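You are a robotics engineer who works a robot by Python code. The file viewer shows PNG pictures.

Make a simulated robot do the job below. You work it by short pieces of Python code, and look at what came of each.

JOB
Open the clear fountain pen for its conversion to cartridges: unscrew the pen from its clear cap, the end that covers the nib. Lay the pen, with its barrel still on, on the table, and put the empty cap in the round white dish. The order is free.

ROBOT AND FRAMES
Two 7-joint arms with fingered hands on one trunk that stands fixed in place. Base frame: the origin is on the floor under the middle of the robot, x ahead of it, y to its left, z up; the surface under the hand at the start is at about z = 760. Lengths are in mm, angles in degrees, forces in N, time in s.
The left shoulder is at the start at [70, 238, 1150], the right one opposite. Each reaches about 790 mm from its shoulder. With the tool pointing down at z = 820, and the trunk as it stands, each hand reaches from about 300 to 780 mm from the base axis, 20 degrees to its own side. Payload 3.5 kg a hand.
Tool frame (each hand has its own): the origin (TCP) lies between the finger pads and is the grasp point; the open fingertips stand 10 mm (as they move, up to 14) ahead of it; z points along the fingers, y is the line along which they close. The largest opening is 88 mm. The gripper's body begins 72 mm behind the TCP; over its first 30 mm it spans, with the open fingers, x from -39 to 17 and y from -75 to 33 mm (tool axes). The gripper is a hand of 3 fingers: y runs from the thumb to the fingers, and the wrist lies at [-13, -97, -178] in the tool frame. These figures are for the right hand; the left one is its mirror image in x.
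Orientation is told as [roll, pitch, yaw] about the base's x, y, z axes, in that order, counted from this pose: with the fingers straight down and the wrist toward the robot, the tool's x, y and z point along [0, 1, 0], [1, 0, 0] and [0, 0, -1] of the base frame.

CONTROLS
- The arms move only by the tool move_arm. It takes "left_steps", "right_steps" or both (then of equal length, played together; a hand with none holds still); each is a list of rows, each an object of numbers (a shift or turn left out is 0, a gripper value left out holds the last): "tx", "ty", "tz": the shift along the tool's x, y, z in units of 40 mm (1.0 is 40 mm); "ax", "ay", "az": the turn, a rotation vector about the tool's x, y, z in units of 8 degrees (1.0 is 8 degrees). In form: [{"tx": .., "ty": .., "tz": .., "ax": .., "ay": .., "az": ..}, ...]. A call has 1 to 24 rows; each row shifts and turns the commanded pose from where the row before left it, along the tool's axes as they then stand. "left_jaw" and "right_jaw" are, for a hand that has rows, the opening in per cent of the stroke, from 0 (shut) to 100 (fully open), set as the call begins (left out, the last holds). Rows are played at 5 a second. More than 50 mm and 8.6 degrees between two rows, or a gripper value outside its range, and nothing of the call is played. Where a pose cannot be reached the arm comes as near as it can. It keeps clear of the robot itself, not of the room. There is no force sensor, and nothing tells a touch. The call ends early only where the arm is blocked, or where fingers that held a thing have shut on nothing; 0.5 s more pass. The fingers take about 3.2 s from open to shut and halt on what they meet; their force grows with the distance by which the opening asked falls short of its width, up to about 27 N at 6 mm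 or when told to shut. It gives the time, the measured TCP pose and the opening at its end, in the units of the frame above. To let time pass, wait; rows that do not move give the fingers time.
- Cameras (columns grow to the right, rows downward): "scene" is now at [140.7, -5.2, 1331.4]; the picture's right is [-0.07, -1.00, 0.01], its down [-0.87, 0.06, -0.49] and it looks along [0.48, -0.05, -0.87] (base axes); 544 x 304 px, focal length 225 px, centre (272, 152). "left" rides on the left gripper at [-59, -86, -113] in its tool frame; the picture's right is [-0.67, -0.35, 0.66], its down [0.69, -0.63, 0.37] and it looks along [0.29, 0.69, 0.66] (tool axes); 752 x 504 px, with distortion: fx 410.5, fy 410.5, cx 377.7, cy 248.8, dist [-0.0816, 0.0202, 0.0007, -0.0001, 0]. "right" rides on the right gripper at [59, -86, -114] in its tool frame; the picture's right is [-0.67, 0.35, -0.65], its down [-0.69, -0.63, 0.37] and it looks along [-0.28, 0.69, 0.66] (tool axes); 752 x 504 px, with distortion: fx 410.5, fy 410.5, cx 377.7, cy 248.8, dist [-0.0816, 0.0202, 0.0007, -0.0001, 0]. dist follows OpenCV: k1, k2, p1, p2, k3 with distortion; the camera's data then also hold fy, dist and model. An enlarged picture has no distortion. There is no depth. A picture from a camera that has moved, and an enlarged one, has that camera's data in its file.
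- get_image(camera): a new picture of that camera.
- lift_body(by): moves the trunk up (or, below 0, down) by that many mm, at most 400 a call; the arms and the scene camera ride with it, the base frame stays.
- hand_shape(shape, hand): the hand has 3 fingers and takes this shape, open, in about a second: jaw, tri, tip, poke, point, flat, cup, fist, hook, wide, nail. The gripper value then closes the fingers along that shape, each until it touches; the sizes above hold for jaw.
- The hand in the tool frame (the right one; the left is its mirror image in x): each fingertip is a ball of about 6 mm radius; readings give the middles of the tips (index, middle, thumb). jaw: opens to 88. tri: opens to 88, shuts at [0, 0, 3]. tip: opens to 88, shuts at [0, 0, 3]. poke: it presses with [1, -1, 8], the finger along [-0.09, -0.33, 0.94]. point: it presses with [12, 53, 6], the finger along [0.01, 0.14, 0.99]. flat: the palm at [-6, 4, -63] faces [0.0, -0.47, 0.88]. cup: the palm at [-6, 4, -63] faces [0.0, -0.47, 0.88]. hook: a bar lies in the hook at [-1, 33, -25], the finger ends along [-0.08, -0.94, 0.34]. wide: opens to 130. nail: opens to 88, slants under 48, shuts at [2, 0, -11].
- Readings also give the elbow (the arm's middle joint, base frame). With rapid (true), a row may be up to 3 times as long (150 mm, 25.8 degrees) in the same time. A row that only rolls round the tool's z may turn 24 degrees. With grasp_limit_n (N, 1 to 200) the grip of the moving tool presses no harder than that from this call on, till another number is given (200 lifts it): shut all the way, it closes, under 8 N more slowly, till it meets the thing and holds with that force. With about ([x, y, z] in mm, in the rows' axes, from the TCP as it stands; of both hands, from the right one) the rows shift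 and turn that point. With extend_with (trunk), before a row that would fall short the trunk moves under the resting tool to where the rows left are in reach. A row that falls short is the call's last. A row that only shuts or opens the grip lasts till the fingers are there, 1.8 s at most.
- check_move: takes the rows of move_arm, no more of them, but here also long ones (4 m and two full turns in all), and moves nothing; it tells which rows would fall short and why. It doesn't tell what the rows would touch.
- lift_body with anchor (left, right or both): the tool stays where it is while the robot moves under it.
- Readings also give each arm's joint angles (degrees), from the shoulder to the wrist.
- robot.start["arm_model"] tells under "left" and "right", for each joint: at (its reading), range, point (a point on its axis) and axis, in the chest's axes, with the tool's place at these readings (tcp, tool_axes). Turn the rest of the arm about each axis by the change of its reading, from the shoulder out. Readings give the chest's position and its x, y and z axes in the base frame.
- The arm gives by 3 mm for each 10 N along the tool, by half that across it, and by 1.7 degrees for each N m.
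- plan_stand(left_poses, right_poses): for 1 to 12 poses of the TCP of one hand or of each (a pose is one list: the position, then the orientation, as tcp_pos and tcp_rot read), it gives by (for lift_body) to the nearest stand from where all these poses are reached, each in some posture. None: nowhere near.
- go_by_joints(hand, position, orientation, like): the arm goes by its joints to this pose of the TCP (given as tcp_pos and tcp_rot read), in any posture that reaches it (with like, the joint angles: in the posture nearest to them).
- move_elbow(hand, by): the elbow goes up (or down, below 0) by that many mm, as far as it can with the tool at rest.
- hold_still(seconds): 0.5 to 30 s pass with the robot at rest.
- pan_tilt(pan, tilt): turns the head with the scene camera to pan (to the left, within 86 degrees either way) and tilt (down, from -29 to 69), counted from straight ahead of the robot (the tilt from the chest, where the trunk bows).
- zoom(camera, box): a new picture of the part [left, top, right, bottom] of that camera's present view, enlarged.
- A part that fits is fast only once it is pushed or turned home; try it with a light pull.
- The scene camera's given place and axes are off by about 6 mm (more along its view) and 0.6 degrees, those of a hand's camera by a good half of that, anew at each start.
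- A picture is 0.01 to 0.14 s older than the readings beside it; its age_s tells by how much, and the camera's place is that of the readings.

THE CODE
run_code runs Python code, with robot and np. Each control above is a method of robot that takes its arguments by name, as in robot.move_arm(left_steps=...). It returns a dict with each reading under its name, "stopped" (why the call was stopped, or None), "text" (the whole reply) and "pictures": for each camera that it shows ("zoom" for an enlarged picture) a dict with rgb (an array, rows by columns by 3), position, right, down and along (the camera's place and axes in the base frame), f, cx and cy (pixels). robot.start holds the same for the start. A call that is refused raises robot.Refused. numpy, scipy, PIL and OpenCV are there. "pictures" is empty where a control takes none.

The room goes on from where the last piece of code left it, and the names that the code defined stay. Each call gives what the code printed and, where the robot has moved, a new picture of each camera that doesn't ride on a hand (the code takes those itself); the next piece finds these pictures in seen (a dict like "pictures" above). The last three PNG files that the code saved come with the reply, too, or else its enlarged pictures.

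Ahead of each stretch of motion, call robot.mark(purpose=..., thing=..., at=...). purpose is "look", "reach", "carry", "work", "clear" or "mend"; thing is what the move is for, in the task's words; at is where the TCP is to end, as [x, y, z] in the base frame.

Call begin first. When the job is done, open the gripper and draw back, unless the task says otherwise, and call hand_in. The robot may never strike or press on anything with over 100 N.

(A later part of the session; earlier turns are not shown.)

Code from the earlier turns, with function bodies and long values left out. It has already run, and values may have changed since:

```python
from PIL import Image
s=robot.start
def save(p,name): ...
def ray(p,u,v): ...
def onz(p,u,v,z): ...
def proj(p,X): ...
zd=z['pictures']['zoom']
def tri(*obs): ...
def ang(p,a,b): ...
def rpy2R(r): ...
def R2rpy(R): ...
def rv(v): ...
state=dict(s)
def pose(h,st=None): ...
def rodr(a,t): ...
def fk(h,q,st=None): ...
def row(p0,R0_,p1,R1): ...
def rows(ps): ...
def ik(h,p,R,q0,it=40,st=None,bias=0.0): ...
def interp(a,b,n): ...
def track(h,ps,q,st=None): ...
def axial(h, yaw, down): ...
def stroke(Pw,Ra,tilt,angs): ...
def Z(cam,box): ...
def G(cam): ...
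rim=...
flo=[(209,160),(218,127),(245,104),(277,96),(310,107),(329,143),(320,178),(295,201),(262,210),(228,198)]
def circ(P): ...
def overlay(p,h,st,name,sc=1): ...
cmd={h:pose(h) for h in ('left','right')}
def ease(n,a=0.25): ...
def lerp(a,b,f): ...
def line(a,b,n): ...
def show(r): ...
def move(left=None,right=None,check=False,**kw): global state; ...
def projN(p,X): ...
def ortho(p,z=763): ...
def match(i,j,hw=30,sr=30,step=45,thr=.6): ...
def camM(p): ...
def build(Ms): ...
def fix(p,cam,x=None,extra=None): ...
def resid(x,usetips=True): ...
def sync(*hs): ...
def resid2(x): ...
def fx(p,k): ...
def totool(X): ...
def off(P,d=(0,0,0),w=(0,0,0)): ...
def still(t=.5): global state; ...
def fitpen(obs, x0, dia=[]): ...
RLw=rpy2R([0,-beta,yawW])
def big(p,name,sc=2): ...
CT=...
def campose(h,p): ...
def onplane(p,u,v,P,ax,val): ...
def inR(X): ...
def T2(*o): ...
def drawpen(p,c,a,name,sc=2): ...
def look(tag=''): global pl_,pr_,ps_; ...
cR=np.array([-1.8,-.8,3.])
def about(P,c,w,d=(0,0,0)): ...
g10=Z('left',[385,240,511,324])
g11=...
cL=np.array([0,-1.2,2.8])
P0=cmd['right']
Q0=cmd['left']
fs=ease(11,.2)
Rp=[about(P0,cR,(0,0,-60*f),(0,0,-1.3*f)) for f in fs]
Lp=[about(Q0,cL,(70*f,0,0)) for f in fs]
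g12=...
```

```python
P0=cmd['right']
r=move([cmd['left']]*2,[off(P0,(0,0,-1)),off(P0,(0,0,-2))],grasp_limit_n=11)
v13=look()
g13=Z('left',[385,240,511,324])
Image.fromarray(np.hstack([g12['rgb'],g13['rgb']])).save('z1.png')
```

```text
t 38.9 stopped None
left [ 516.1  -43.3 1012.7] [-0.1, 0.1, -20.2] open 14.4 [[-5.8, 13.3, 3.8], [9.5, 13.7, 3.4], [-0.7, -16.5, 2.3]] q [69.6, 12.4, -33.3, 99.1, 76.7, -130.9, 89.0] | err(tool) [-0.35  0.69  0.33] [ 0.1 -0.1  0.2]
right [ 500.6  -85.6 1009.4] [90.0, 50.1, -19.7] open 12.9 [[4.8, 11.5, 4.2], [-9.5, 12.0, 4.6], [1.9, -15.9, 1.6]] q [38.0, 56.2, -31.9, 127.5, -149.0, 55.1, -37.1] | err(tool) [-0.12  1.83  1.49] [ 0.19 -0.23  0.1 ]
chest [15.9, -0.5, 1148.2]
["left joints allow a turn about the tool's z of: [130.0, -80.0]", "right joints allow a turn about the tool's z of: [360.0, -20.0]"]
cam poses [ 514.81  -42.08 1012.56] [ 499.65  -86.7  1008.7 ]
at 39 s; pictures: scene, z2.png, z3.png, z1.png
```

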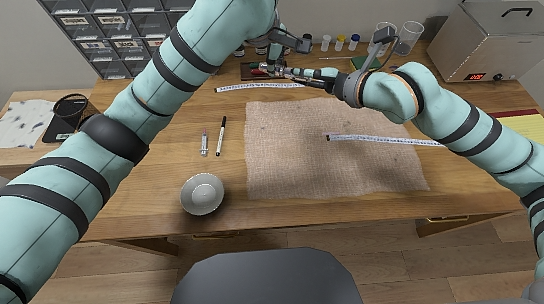

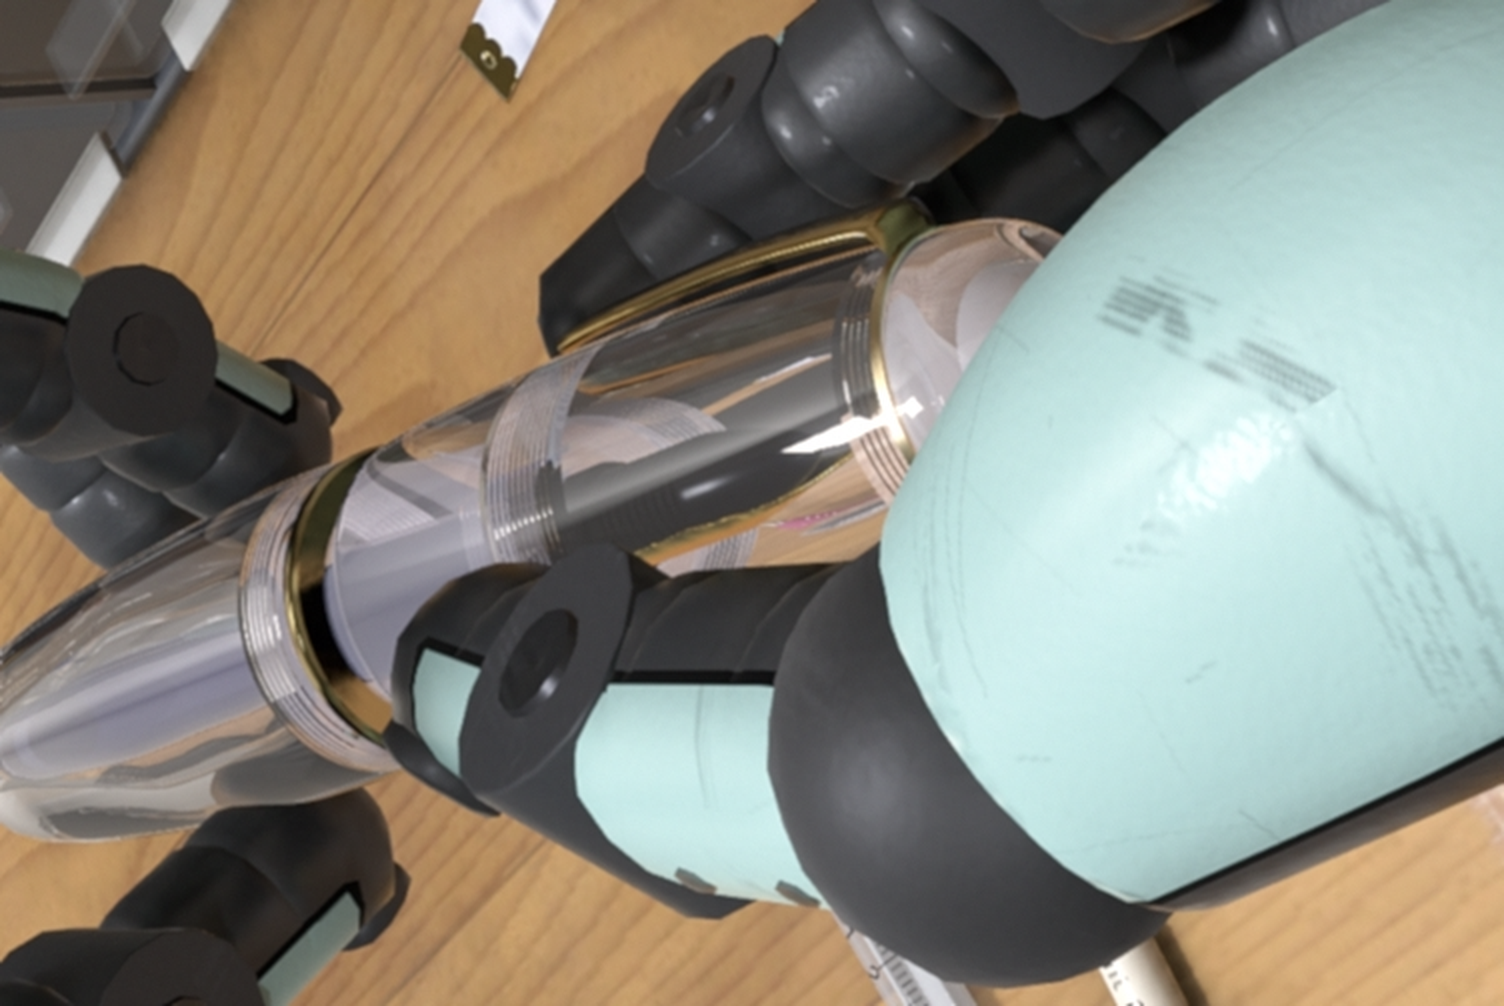

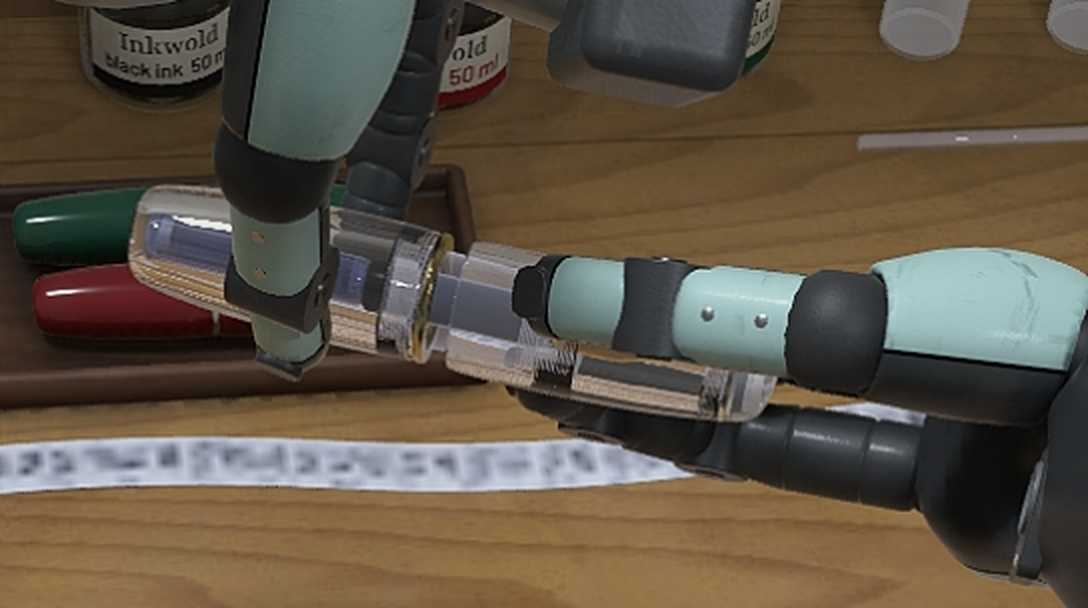

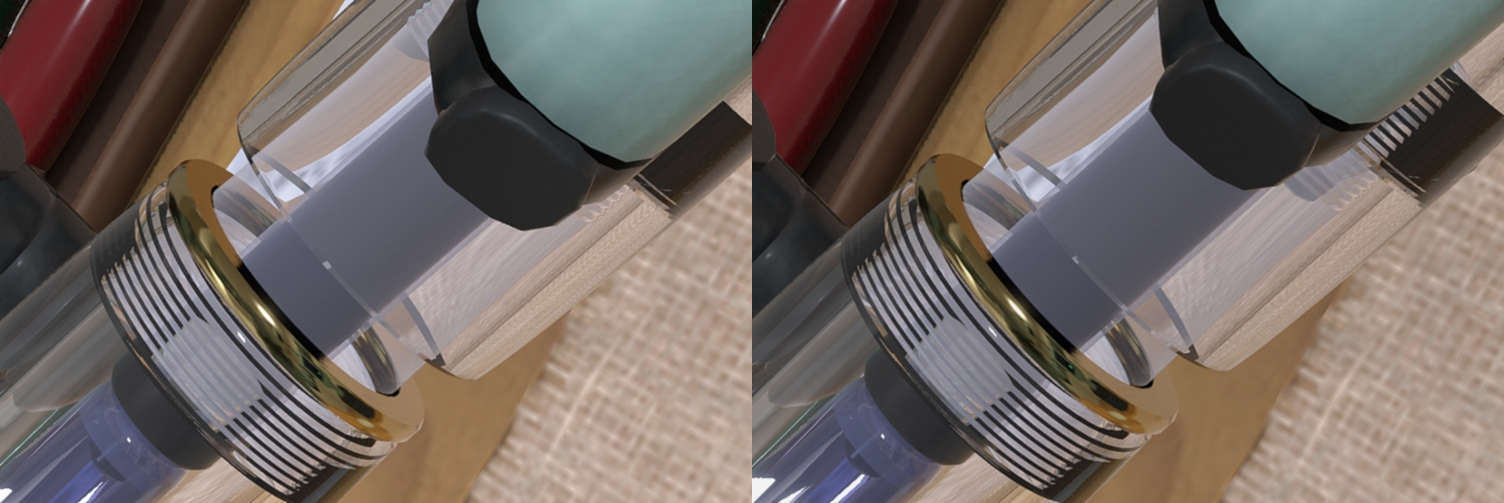

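```python
P0=cmd['right']
Rp=[P0]+[off(P0,(0,0,0),(0,0,355*f)) for f in ease(19,.18)]
Rp.append(off(Rp[-1],(-.3,0,1.5)))
if move(None,Rp,check=True):
    r=move(None,Rp,right_jaw=41)
    v14=look()
```

```text
right_steps 21 max mm 1.5297058540778243 max deg 21.4740528494111
every row is in reach
right fingertips at the last pose, as now bent (base frame): [[512.0, -85.0, 1004.0], [503.0, -82.0, 994.0], [491.0, -79.0, 1020.0]]
t 44.6 stopped None
left [ 515.7  -41.6 1012.9] [-0.1, 0.1, -20.2] open 14.5 [[-5.8, 13.3, 3.8], [9.5, 13.7, 3.4], [0.4, -16.6, 2.6]] q [69.4, 12.5, -33.3, 99.4, 76.7, -131.0, 89.1] | err(tool) [ 1.11 -0.27  0.13] [ 0.1 -0.1  0.2]
right [ 500.7  -84.9 1008.3] [90.1, 45.2, -19.7] open 36.4 [[5.2, 24.9, 3.3], [-9.0, 23.2, 3.2], [-0.2, -24.9, 1.7]] q [30.3, 43.7, -21.5, 127.7, 60.3, -64.7, 160.8] | err(tool) [-0.86  2.49  0.68] [ 0.21 -0.11  0.2 ]
chest [15.7, -0.4, 1148.3]
["right joints allow a turn about the tool's z of: [20.0, -360.0]"]
cam poses [ 513.31  -42.93 1011.81] [ 500.72  -84.17 1008.74]
at 45 s; pictures: scene, z1.png, z2.png, z3.png
```

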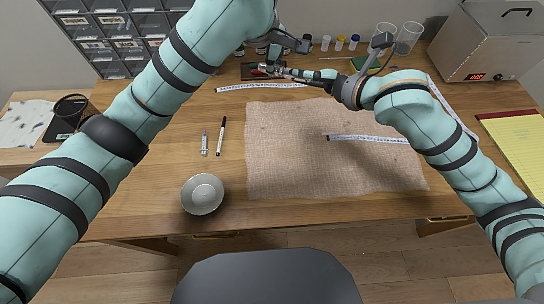

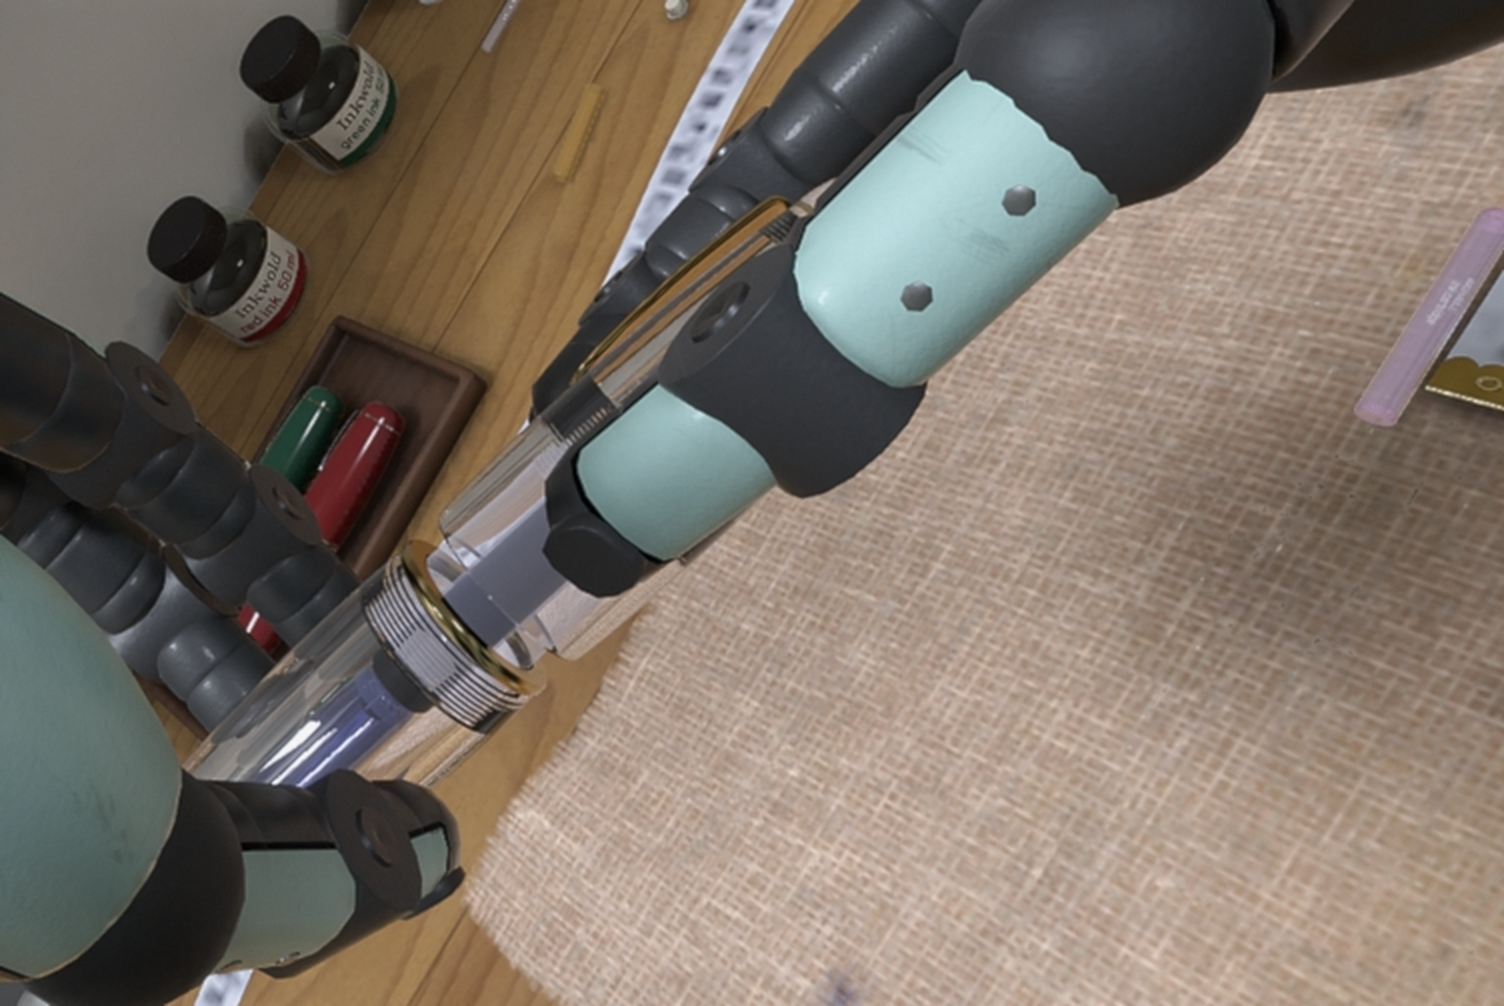

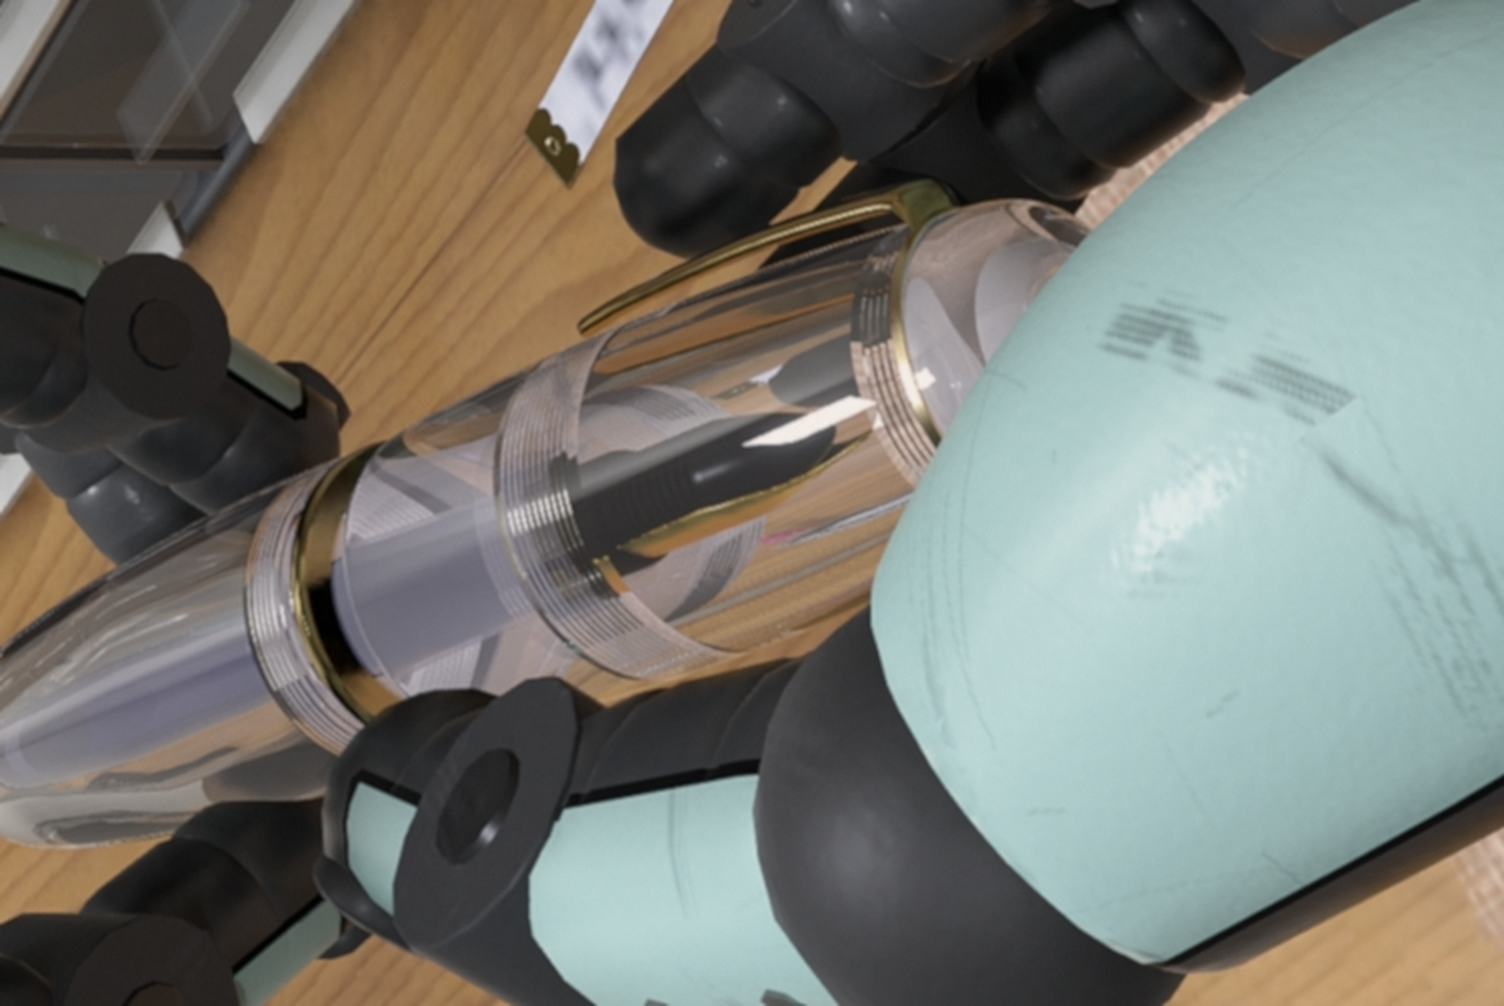

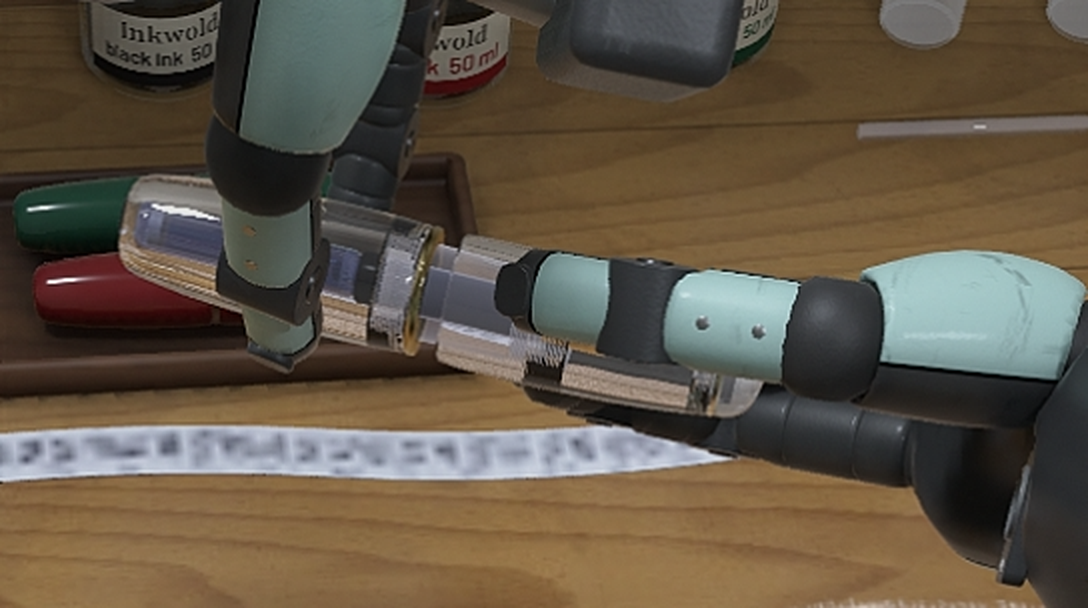

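```python
r=move(None,[cmd['right']]*2,right_jaw=0,grasp_limit_n=7)
g14=Z('left',[385,240,511,324])
if 10<state['right_opening']<19:
    P0=cmd['right']
    Rp=[about(P0,cR,(0,0,-135*f),(0,0,-2.6*f)) for f in ease(18,.14)]
    if move(None,Rp,check=True):
        r=move(None,Rp,grasp_limit_n=11)
v15=look()
g15=Z('left',[385,240,511,324])
Image.fromarray(np.hstack([g14['rgb'],g15['rgb']])).save('z2.png')
```

```text
t 46.7 stopped None
left [ 515.7  -41.6 1012.9] [-0.1, 0.1, -20.2] open 14.9 [[-4.9, 13.4, 3.0], [8.9, 13.1, 2.6], [0.4, -16.6, 2.6]] q [69.4, 12.5, -33.3, 99.4, 76.7, -131.0, 89.0] | err(tool) [ 1.11 -0.27  0.13] [ 0.1 -0.1  0.2]
right [ 500.9  -85.  1008.3] [90.1, 45.0, -19.8] open 15.1 [[5.8, 12.4, 3.1], [-8.6, 12.9, 3.1], [-0.4, -16.1, 2.8]] q [30.3, 43.7, -21.5, 127.7, 60.3, -64.6, 160.7] | err(tool) [-0.71  2.65  0.65] [ 0.14 -0.04  0.  ]
chest [15.7, -0.4, 1148.3]
["right joints allow a turn about the tool's z of: [20.0, -360.0]"]
right_steps 18 max mm 0.3284203902578126 max deg 8.33987056285549
every row is in reach
right fingertips at the last pose, as now bent (base frame): [[491.0, -82.0, 1020.0], [505.0, -87.0, 1021.0], [496.0, -84.0, 992.0]]
t 50.6 stopped None
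left [ 515.9  -41.5 1012.8] [-0.1, 0.1, -20.2] open 14.9 [[-5.1, 12.9, 3.9], [8.9, 13.1, 2.6], [1.0, -15.3, 2.1]] q [69.4, 12.5, -33.3, 99.3, 76.6, -130.9, 89.0] | err(tool) [ 1.27 -0.12  0.23] [ 0.1 -0.1  0.2]
right [ 494.3  -88.5 1008.6] [-19.8, -89.9, 89.7] open 13.1 [[4.9, 10.8, 3.1], [-9.9, 12.5, 4.2], [0.7, -15.4, 3.1]] q [24.1, 25.2, -14.6, 92.6, -37.9, 59.3, 55.5] | err(tool) [-0.01 -2.16 -2.29] [ 0.09 -0.1  -0.03]
chest [15.9, -0.3, 1148.5]
["right joints allow a turn about the tool's z of: [150.0, -230.0]"]
cam poses [ 513.51  -42.83 1011.71] [ 495.01  -86.93 1010.02]
at 51 s; pictures: scene, z1.png, z3.png, z2.png
```

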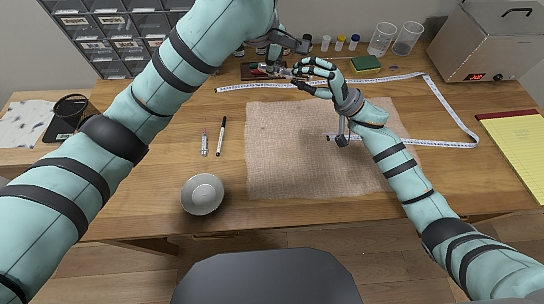

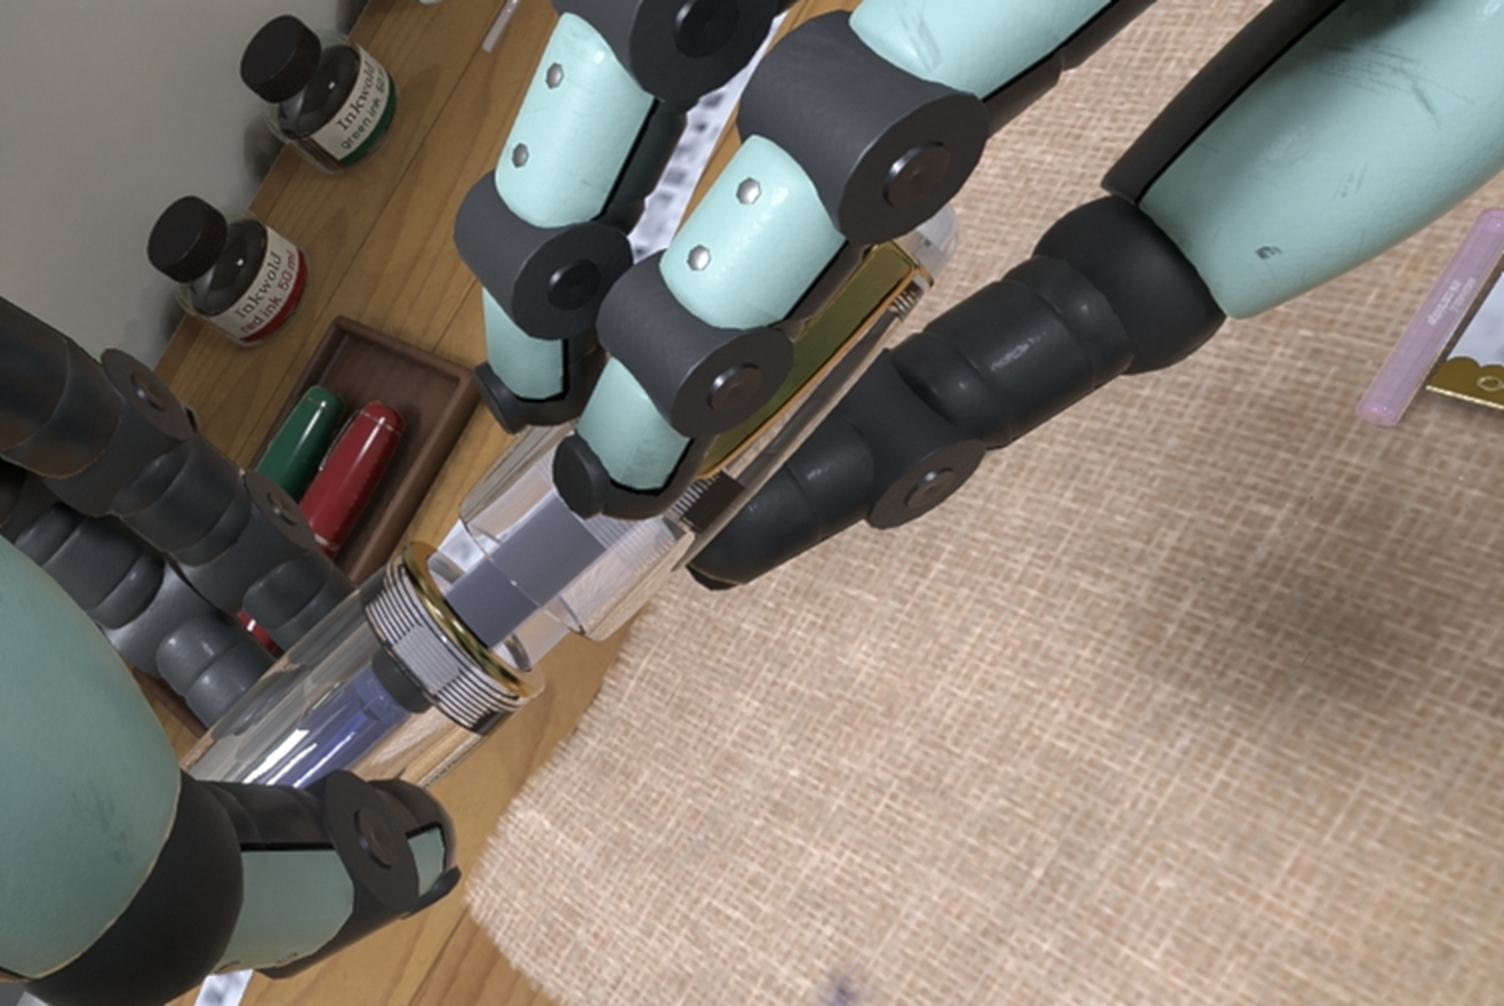

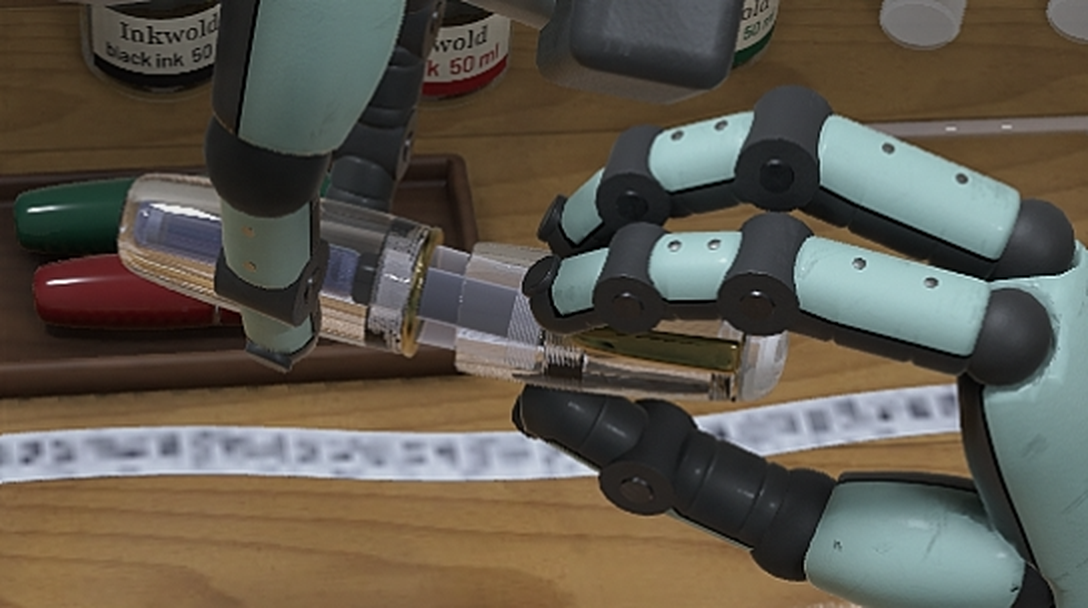

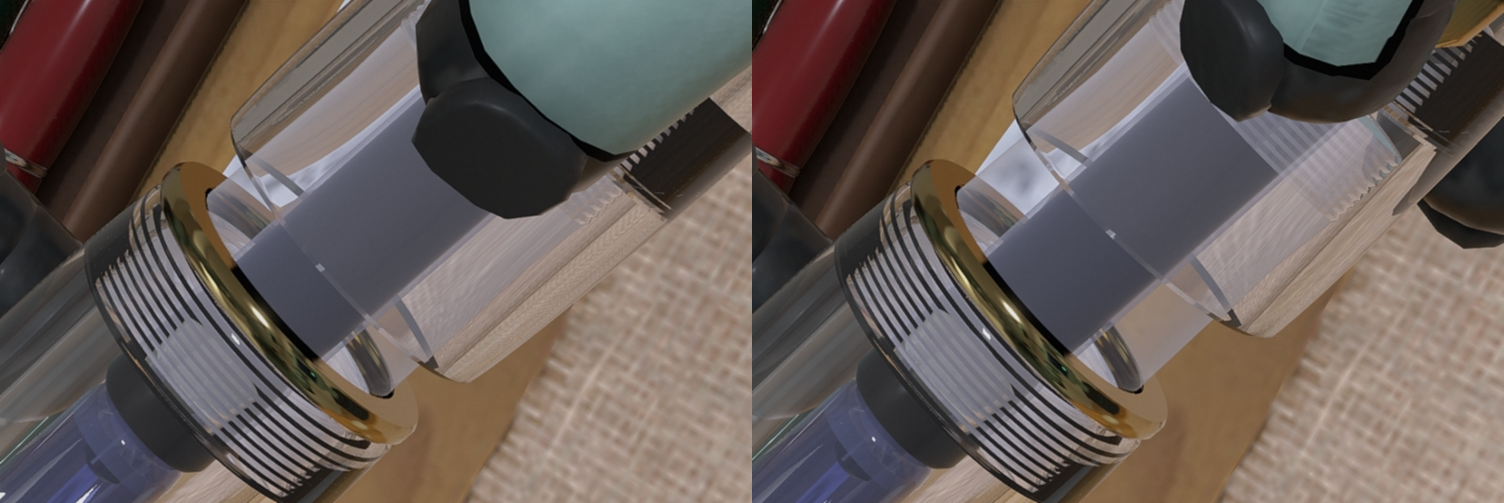

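```python
qd=fix(zd,'scene')
print('floor',circ([onz(qd,*u,765) for u in flo]))
for zz in (775,780,785): print(zz,circ([onz(qd,*u,zz) for u in rim]))
qS0=fix(s['pictures']['scene'],'scene')
for n,u in dict(cup=(108,128),syr=(205,145),needle=(205,120),marker=(221,140),front=(150,237),drawer=(150,80)).items(): print(n,onz(qS0,*u,761))
sync()
Dc=circ([onz(qd,*u,765) for u in flo])[0]
def dishpose(yaw,th=30,zf=765,Dc=Dc):
    Rd=axial('right',yaw,th);hd=Rd[:,2].copy();hd[2]=0;hd/=np.linalg.norm(hd)
    E=np.r_[Dc,zf]+hd*24-Rd[:,1]*2
    return (E-Rd@np.array([-11.6,-.8,19.5]),Rd)
Rout=off(cmd['right'],(0,0,-20));Lout=off(cmd['left'],(35,0,0))
Lpl=(np.array([500,280,775.]),rpy2R([0,0,-10]))
for yaw in (0,15,30,45):
    Pd=dishpose(yaw);Pa=(Pd[0]+[0,0,60],Pd[1])
    o=track('right',interp(Rout,Pa,14)+[Pd],state['right_joint angles']);P=fk('right',o[-1][0])[2];print(yaw,Pd[0],o[-1][0].round(),round(max(e for q,e in o),3),P[3].round(),P[4].round(),P[5].round())
    Rp=[Rout]+interp(Rout,Pa,5)+[Pd];Lp=[Lout]+interp(Lout,(Lpl[0]+[0,0,40],Lpl[1]),5)+[Lpl]
    move(Lp,Rp,check=True)
big(Z('scene',[70,70,330,240]),'z1.png')
```

```text
floor (array([341.9 , 145.57]), np.float64(30.20892384464123), np.float64(0.387116914478568))
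775 (array([343.4 , 147.65]), np.float64(55.1517477319839), np.float64(0.5293362626017128))
780 (array([341.59, 146.28]), np.float64(54.654568115585114), np.float64(0.5245644247033977))
785 (array([339.78, 144.91]), np.float64(54.1573884991852), np.float64(0.5197925868050748))
cup [574.18 452.05 761.  ]
syr [495.64 156.1  761.  ]
needle [587.4  162.64 761.  ]
marker [510.17 110.19 761.  ]
front [247.85 267.04 761.  ]
drawer [773.07 364.95 761.  ]
0 [340.7  158.48 784.8 ] [ 15.   8. -57. 102.  -2. -41. 105.] 0.0 [ 108. -254.  846.] [ 156. -172.  832.] [244.  -2. 863.]
left_steps 7 max mm 70.2009317227392 max deg 2.04017809921649
right_steps 7 max mm 68.99288814140219 max deg 18.083503398052486
every row is in reach
left fingertips at the last pose, as now bent (base frame): [[511.0, 273.0, 772.0], [513.0, 287.0, 773.0], [484.0, 283.0, 774.0]]
right fingertips at the last pose, as now bent (base frame): [[352.0, 166.0, 788.0], [354.0, 160.0, 776.0], [326.0, 164.0, 785.0]]
15 [337.4  157.73 784.8 ] [ 34.  19. -68. 100.  11. -31. 109.] 0.0 [ 207. -298.  885.] [ 242. -212.  861.] [285. -22. 863.]
left_steps 7 max mm 70.2009317227392 max deg 2.04017809921649
right_steps 7 max mm 69.16116849932689 max deg 18.018281740742427
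every row is in reach
left fingertips at the last pose, as now bent (base frame): [[511.0, 273.0, 772.0], [513.0, 287.0, 773.0], [484.0, 283.0, 774.0]]
right fingertips at the last pose, as now bent (base frame): [[347.0, 168.0, 788.0], [351.0, 163.0, 775.0], [323.0, 159.0, 785.0]]
30 [334.41 156.15 784.8 ] [ 54.  25. -84.  95.  15. -13. 113.] 0.0 [ 291. -301.  954.] [ 318. -219.  912.] [331. -31. 863.]
left_steps 7 max mm 70.2009317227392 max deg 2.04017809921649
right_steps 7 max mm 69.18221900267656 max deg 18.342206387009664
every row is in reach
left fingertips at the last pose, as now bent (base frame): [[511.0, 273.0, 772.0], [513.0, 287.0, 773.0], [484.0, 283.0, 774.0]]
right fingertips at the last pose, as now bent (base frame): [[342.0, 169.0, 788.0], [347.0, 164.0, 776.0], [320.0, 154.0, 785.0]]
45 [331.92 153.85 784.8 ] [ 69.  23. -98.  86.   5.  10. 121.] 0.0 [ 336. -271. 1010.] [ 367. -199.  955.] [377. -28. 863.]
left_steps 7 max mm 70.2009317227392 max deg 2.04017809921649
right_steps 7 max mm 69.05473732077317 max deg 19.034457015340287
every row is in reach
left fingertips at the last pose, as now bent (base frame): [[511.0, 273.0, 772.0], [513.0, 287.0, 773.0], [484.0, 283.0, 774.0]]
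right fingertips at the last pose, as now bent (base frame): [[337.0, 168.0, 788.0], [342.0, 165.0, 775.0], [320.0, 148.0, 785.0]]
at 51 s; pictures: scene, z1.png
```

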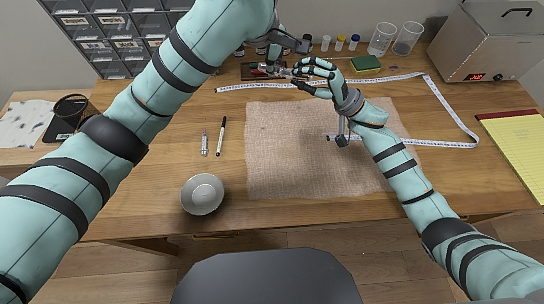

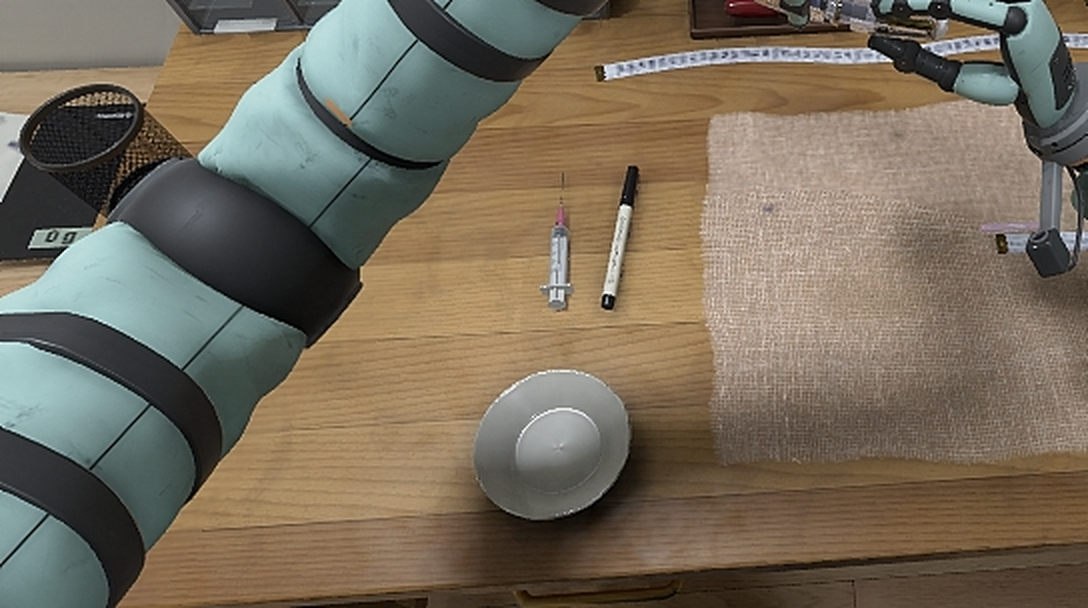

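```python
sync()
Rout=off(cmd['right'],(0,0,-22));Lout=off(cmd['left'],(33,.3,-1.0))
robot.mark(purpose='work',thing='fountain pen, drawn out of its cap',at=[float(v) for v in Lout[0]])
r=move(line(cmd['left'],Lout,8),line(cmd['right'],Rout,8))
v16=look()
ps_=Z('scene',[228,42,338,104]);big(ps_,'z3.png')
```

```text
t 52.7 stopped None
left [ 526.1  -11.3 1014.7] [-0.2, 0.1, -20.2] open 14.6 [[-5.4, 13.6, 2.3], [10.2, 14.2, 3.5], [1.2, -14.4, 1.8]] q [67.9, 16.4, -30.7, 100.8, 78.2, -129.9, 85.5] | err(tool) [-1.14 -1.16 -0.95] [ 0.  -0.1 -0. ]
right [ 488.1 -107.  1008.1] [83.7, -89.8, -13.7] open 13.1 [[4.9, 10.8, 3.1], [-9.5, 11.8, 4.1], [0.0, -15.3, 2.6]] q [22.2, 27.4, -13.1, 93.8, -37.0, 61.1, 55.7] | err(tool) [-0.54 -0.53  2.5 ] [-0.07  0.1   0.23]
chest [15.7, -0.2, 1148.5]
["left joints allow a turn about the tool's z of: [130.0, -90.0]", "right joints allow a turn about the tool's z of: [160.0, -240.0]"]
cam poses [ 526.63  -11.61 1014.81] [ 489.2  -106.01 1008.28]
at 53 s; pictures: scene, z1.png, z2.png, z3.png
```

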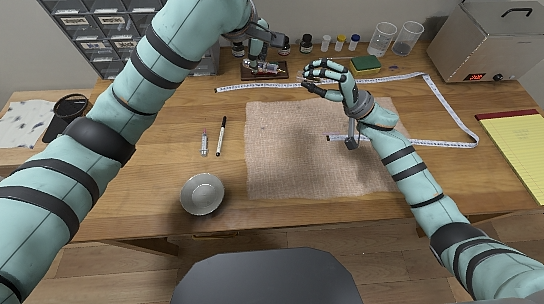

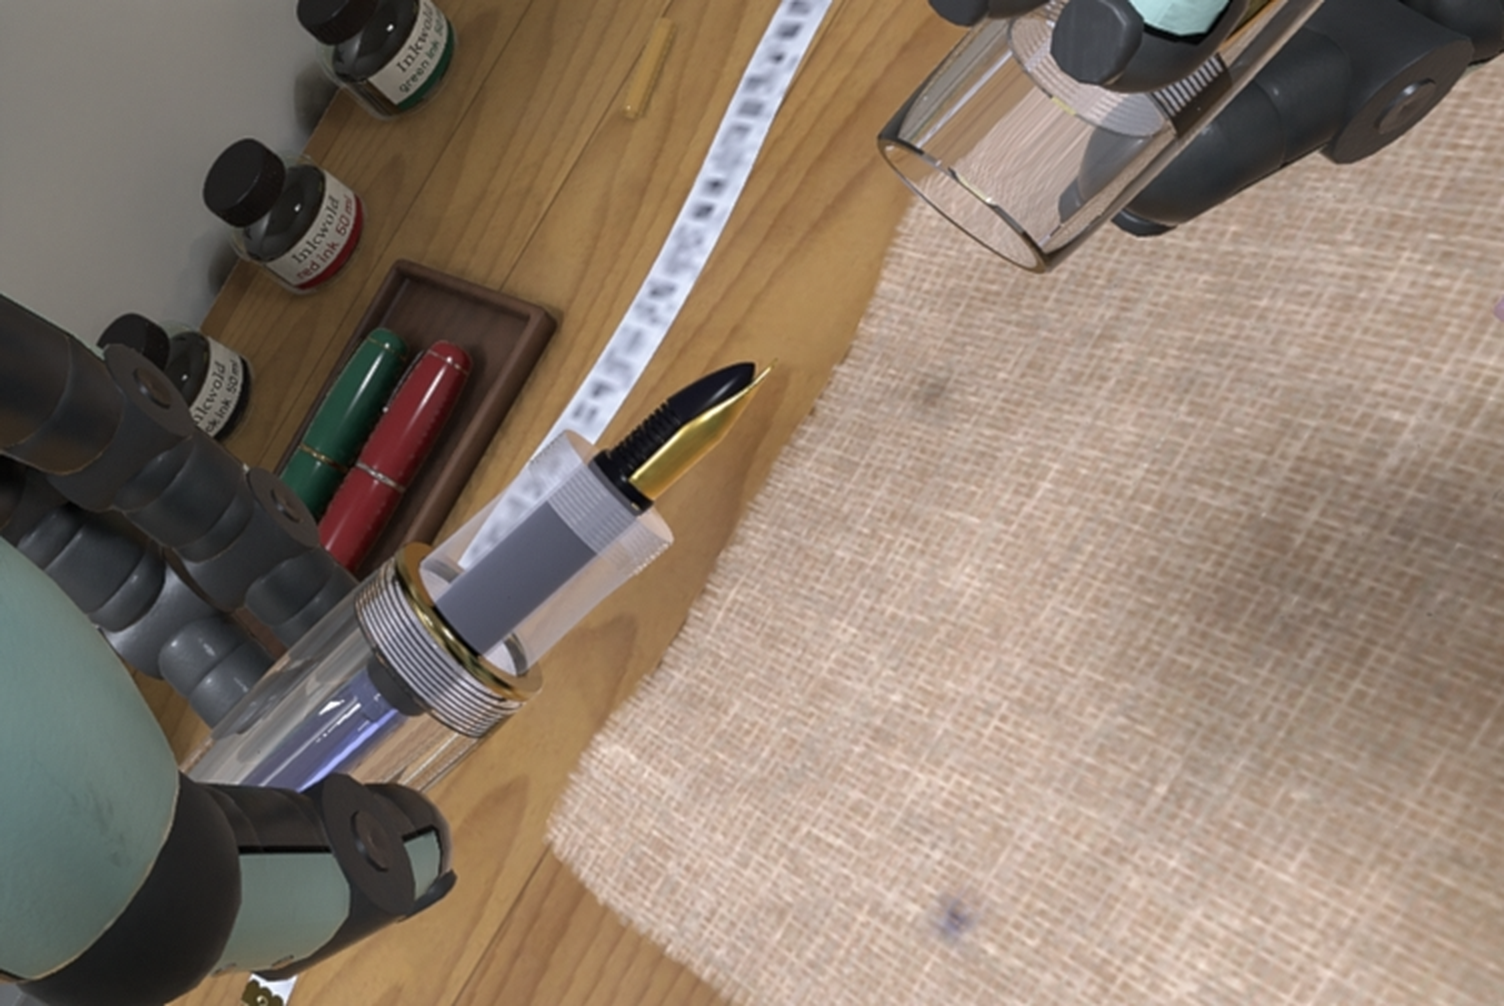

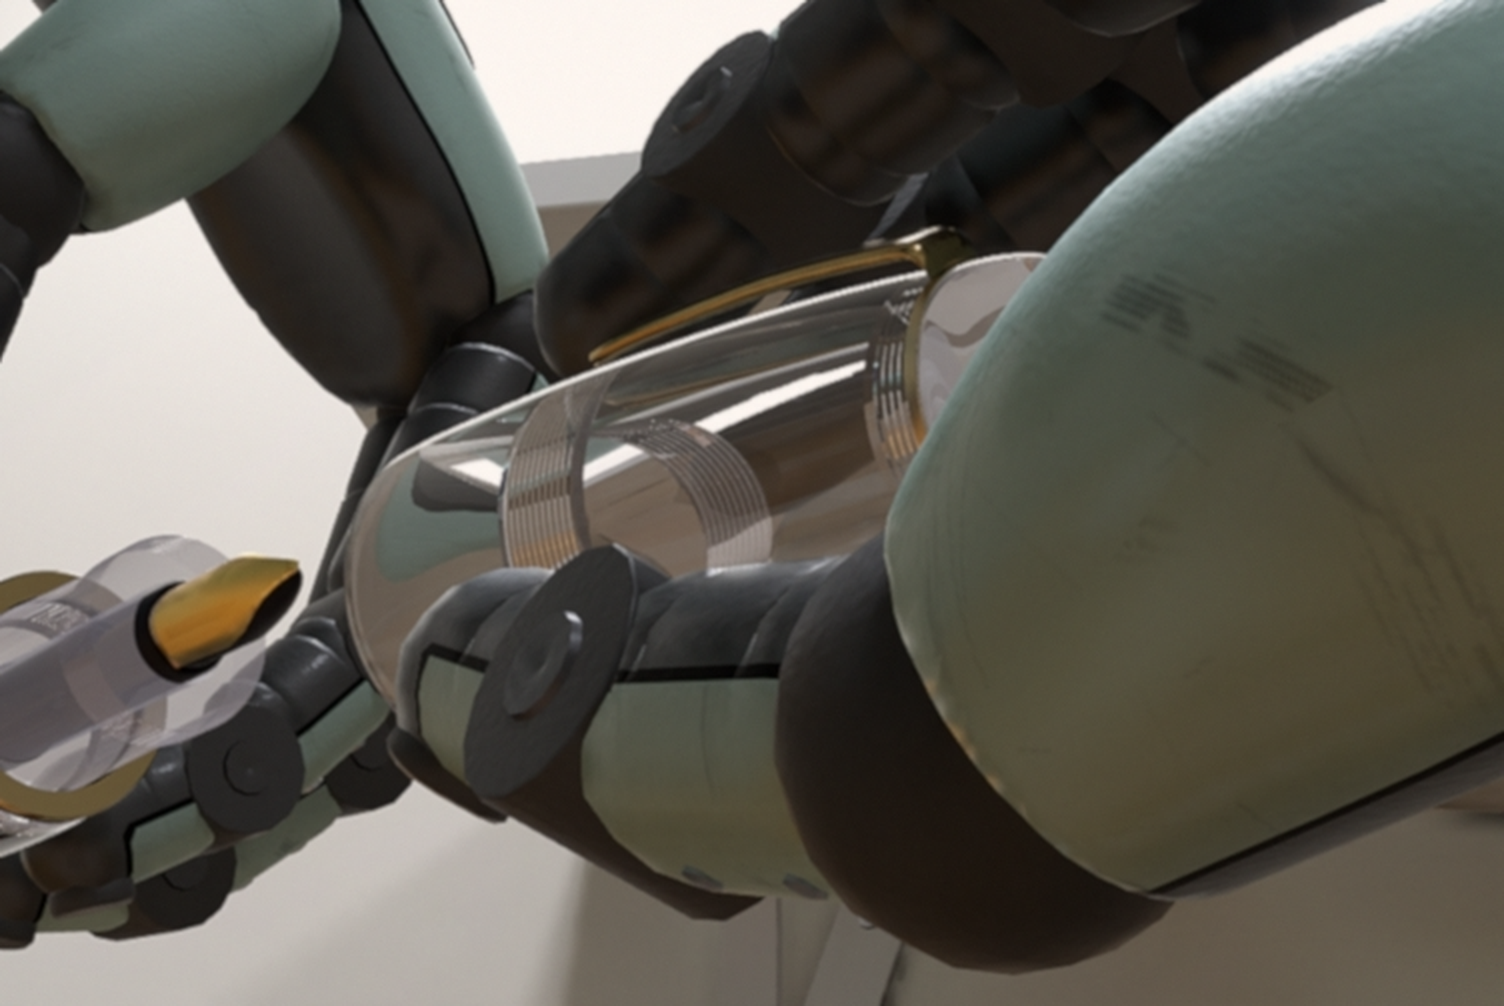

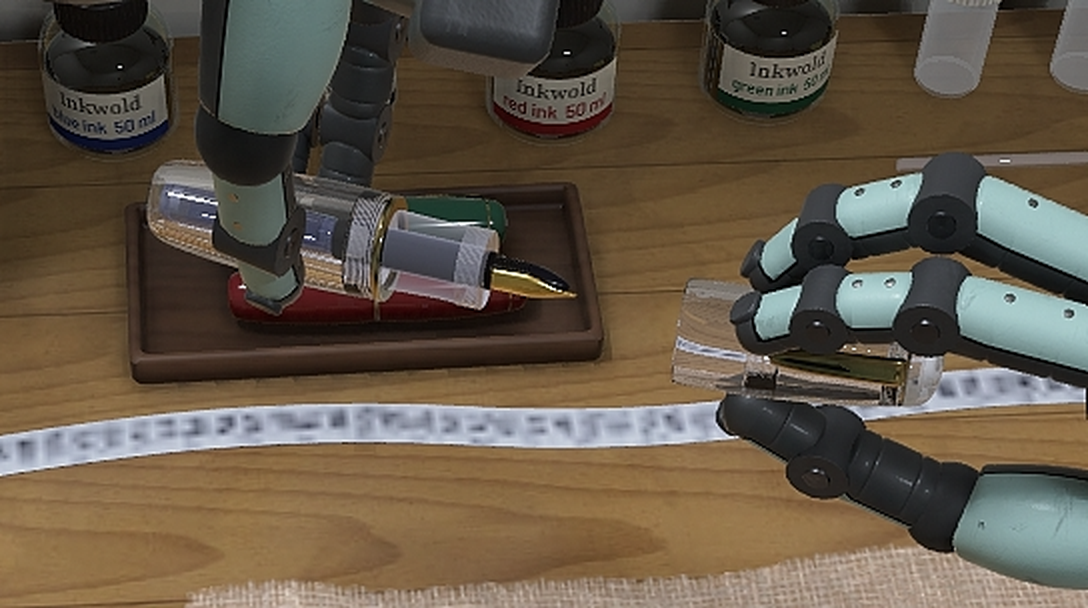

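```python
ql,qr,qs=fix(pl_,'left'),fix(pr_,'right'),fix(ps_,'scene')
TL=campose('left',pl_);TR=campose('right',pr_)
def T3(P,*o):
    X,e=tri(*[(p,u/2,v/2) for p,u,v in o]);return P[1].T@(X-P[0]),e
print('nib',T3(TL,(ql,776,360),(qr,298,563),(qs,578,296)))
print('secend',T3(TL,(ql,620,484),(qr,178,632),(qs,492,269)))
print('ring',T3(TL,(ql,472,620),(qr,45,695),(qs,386,250)))
print('mouth',T3(TR,(ql,962,204),(qr,470,592),(qs,679,331)))
print('capring',T3(TR,(qr,1030,410),(qs,912,360)),'thr',T3(TR,(qr,690,505),(qs,778,346)))
sync()
Pd=dishpose(22);Pa=(Pd[0]+[0,0,40],Pd[1])
Lpl=(np.array([505,300,775.]),rpy2R([0,0,-10]));La=(Lpl[0]+[0,0,25],Lpl[1])
def bez(a,c,b,fs): return [((1-f)**2*a[0]+2*f*(1-f)*np.array(c,float)+f*f*b[0],lerp(a,b,f)[1]) for f in fs]
Lp=bez(cmd['left'],[512,250,960],La,ease(18))+[La]*3
fs=ease(20);Rp=[cmd['right']]+[(p,lerp(cmd['right'],Pa,min(1,f*1.15))[1]) for (p,_),f in zip(bez(cmd['right'],[380,70,975],Pa,fs),fs)]
ol=track('left',Lp,state['left_joint angles']);orr=track('right',Rp,state['right_joint angles'])
def pts(h,q,P):
    J=fk(h,q)[2];c=P[0]+P[1]@CT[h][0];return np.vstack([np.linspace(J[3],J[5],5),np.linspace(J[5],P[0],5),c])
print([ (int(np.linalg.norm(pts('left',a[0],l)[:,None]-pts('right',b[0],r_)[None],axis=2).min()),int(pts('right',b[0],r_)[[0,1,2,3,4,10],2].min())) for a,b,l,r_ in zip(ol,orr,Lp,Rp)])
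ok=move(Lp,Rp,check=True)
```

```text
nib (array([-60.77,  -4.21,   2.65]), [0.51, 0.42, 0.32])
secend (array([-41.68,  -2.46,   2.5 ]), [0.47, 0.74, 0.61])
ring (array([-19.62,  -2.12,   3.21]), [1.18, 0.49, 0.97])
mouth (array([-1.69, -2.32, 18.91]), [1.01, 0.44, 0.75])
capring (array([ -4.98,  -0.37, -27.94]), [0.52, 0.52]) thr (array([-2.41, -1.07, -1.21]), [0.22, 0.22])
[(111, 888), (122, 887), (137, 886), (154, 885), (168, 886), (168, 890), (169, 897), (169, 907), (169, 919), (168, 931), (167, 941), (166, 948), (163, 952), (160, 954), (156, 951), (152, 946), (148, 940), (147, 926), (149, 915), (151, 907), (152, 902)]
left_steps 21 max mm 31.57344281124169 max deg 0.6914188814842456
right_steps 21 max mm 23.94989408481797 max deg 6.3427616469148616
every row is in reach
left fingertips at the last pose, as now bent (base frame): [[518.0, 294.0, 798.0], [521.0, 309.0, 797.0], [491.0, 305.0, 799.0]]
right fingertips at the last pose, as now bent (base frame): [[345.0, 166.0, 828.0], [348.0, 161.0, 815.0], [320.0, 154.0, 823.0]]
at 53 s; pictures: scene
```

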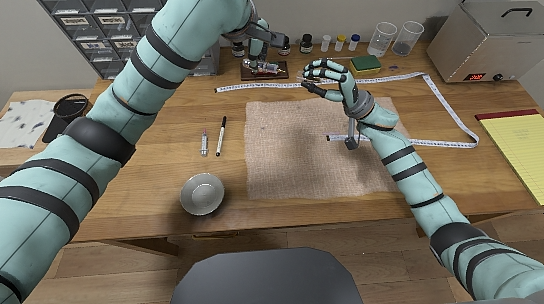

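```python
robot.mark(purpose='carry',thing='fountain pen to the table, and the empty cap to the round white dish',at=[float(v) for v in Lpl[0]])
r=move(Lp,Rp);st17=state;print(r['left_elbow'],r['right_elbow'],fk('right',r['right_joint angles'])[2][3:])
L17=G('left');R17=G('right');save(L17,'z1.png');big(R17,'z2.png')
s17=Z('scene',[120,110,320,225]);big(s17,'z3.png')
print(campose('left',L17)[0],campose('right',R17)[0])
```

```text
t 57.9 stopped None
left [505.7 300.3 800.8] [0.5, 0.2, -10.2] open 14.1 [[-6.1, 12.8, 3.6], [9.8, 13.1, 4.3], [0.3, -16.1, 2.0]] q [18.7, 36.7, -6.1, 106.7, 57.8, -86.6, 35.7] | err(tool) [ 0.42  0.64 -0.8 ] [0.2 0.5 0.2]
right [334.1 156.8 824.7] [59.8, -0.3, 21.9] open 13.0 [[4.9, 10.8, 3.1], [-9.4, 13.3, 4.2], [0.0, -15.0, 3.0]] q [50.3, 26.2, -78.3, 106.3, 12.0, -30.5, 123.5] | err(tool) [ 0.13 -1.83  0.42] [-0.24 -0.2  -0.21]
chest [15.9, 0.7, 1148.0]
["left joints allow a turn about the tool's z of: [260.0, -160.0]", "right joints allow a turn about the tool's z of: [70.0, -310.0]"]
[144.9, 414.3, 909.7] [278.5, -316.3, 942.6] [[ 277.55 -312.26  943.  ]
 [ 299.34 -222.74  916.49]
 [ 302.33  -28.83  903.35]
 [ 318.98   18.91  881.65]]
[504.78 301.33 802.64] [334.02 157.37 824.01]
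at 58 s; pictures: scene, z1.png, z2.png, z3.png
```

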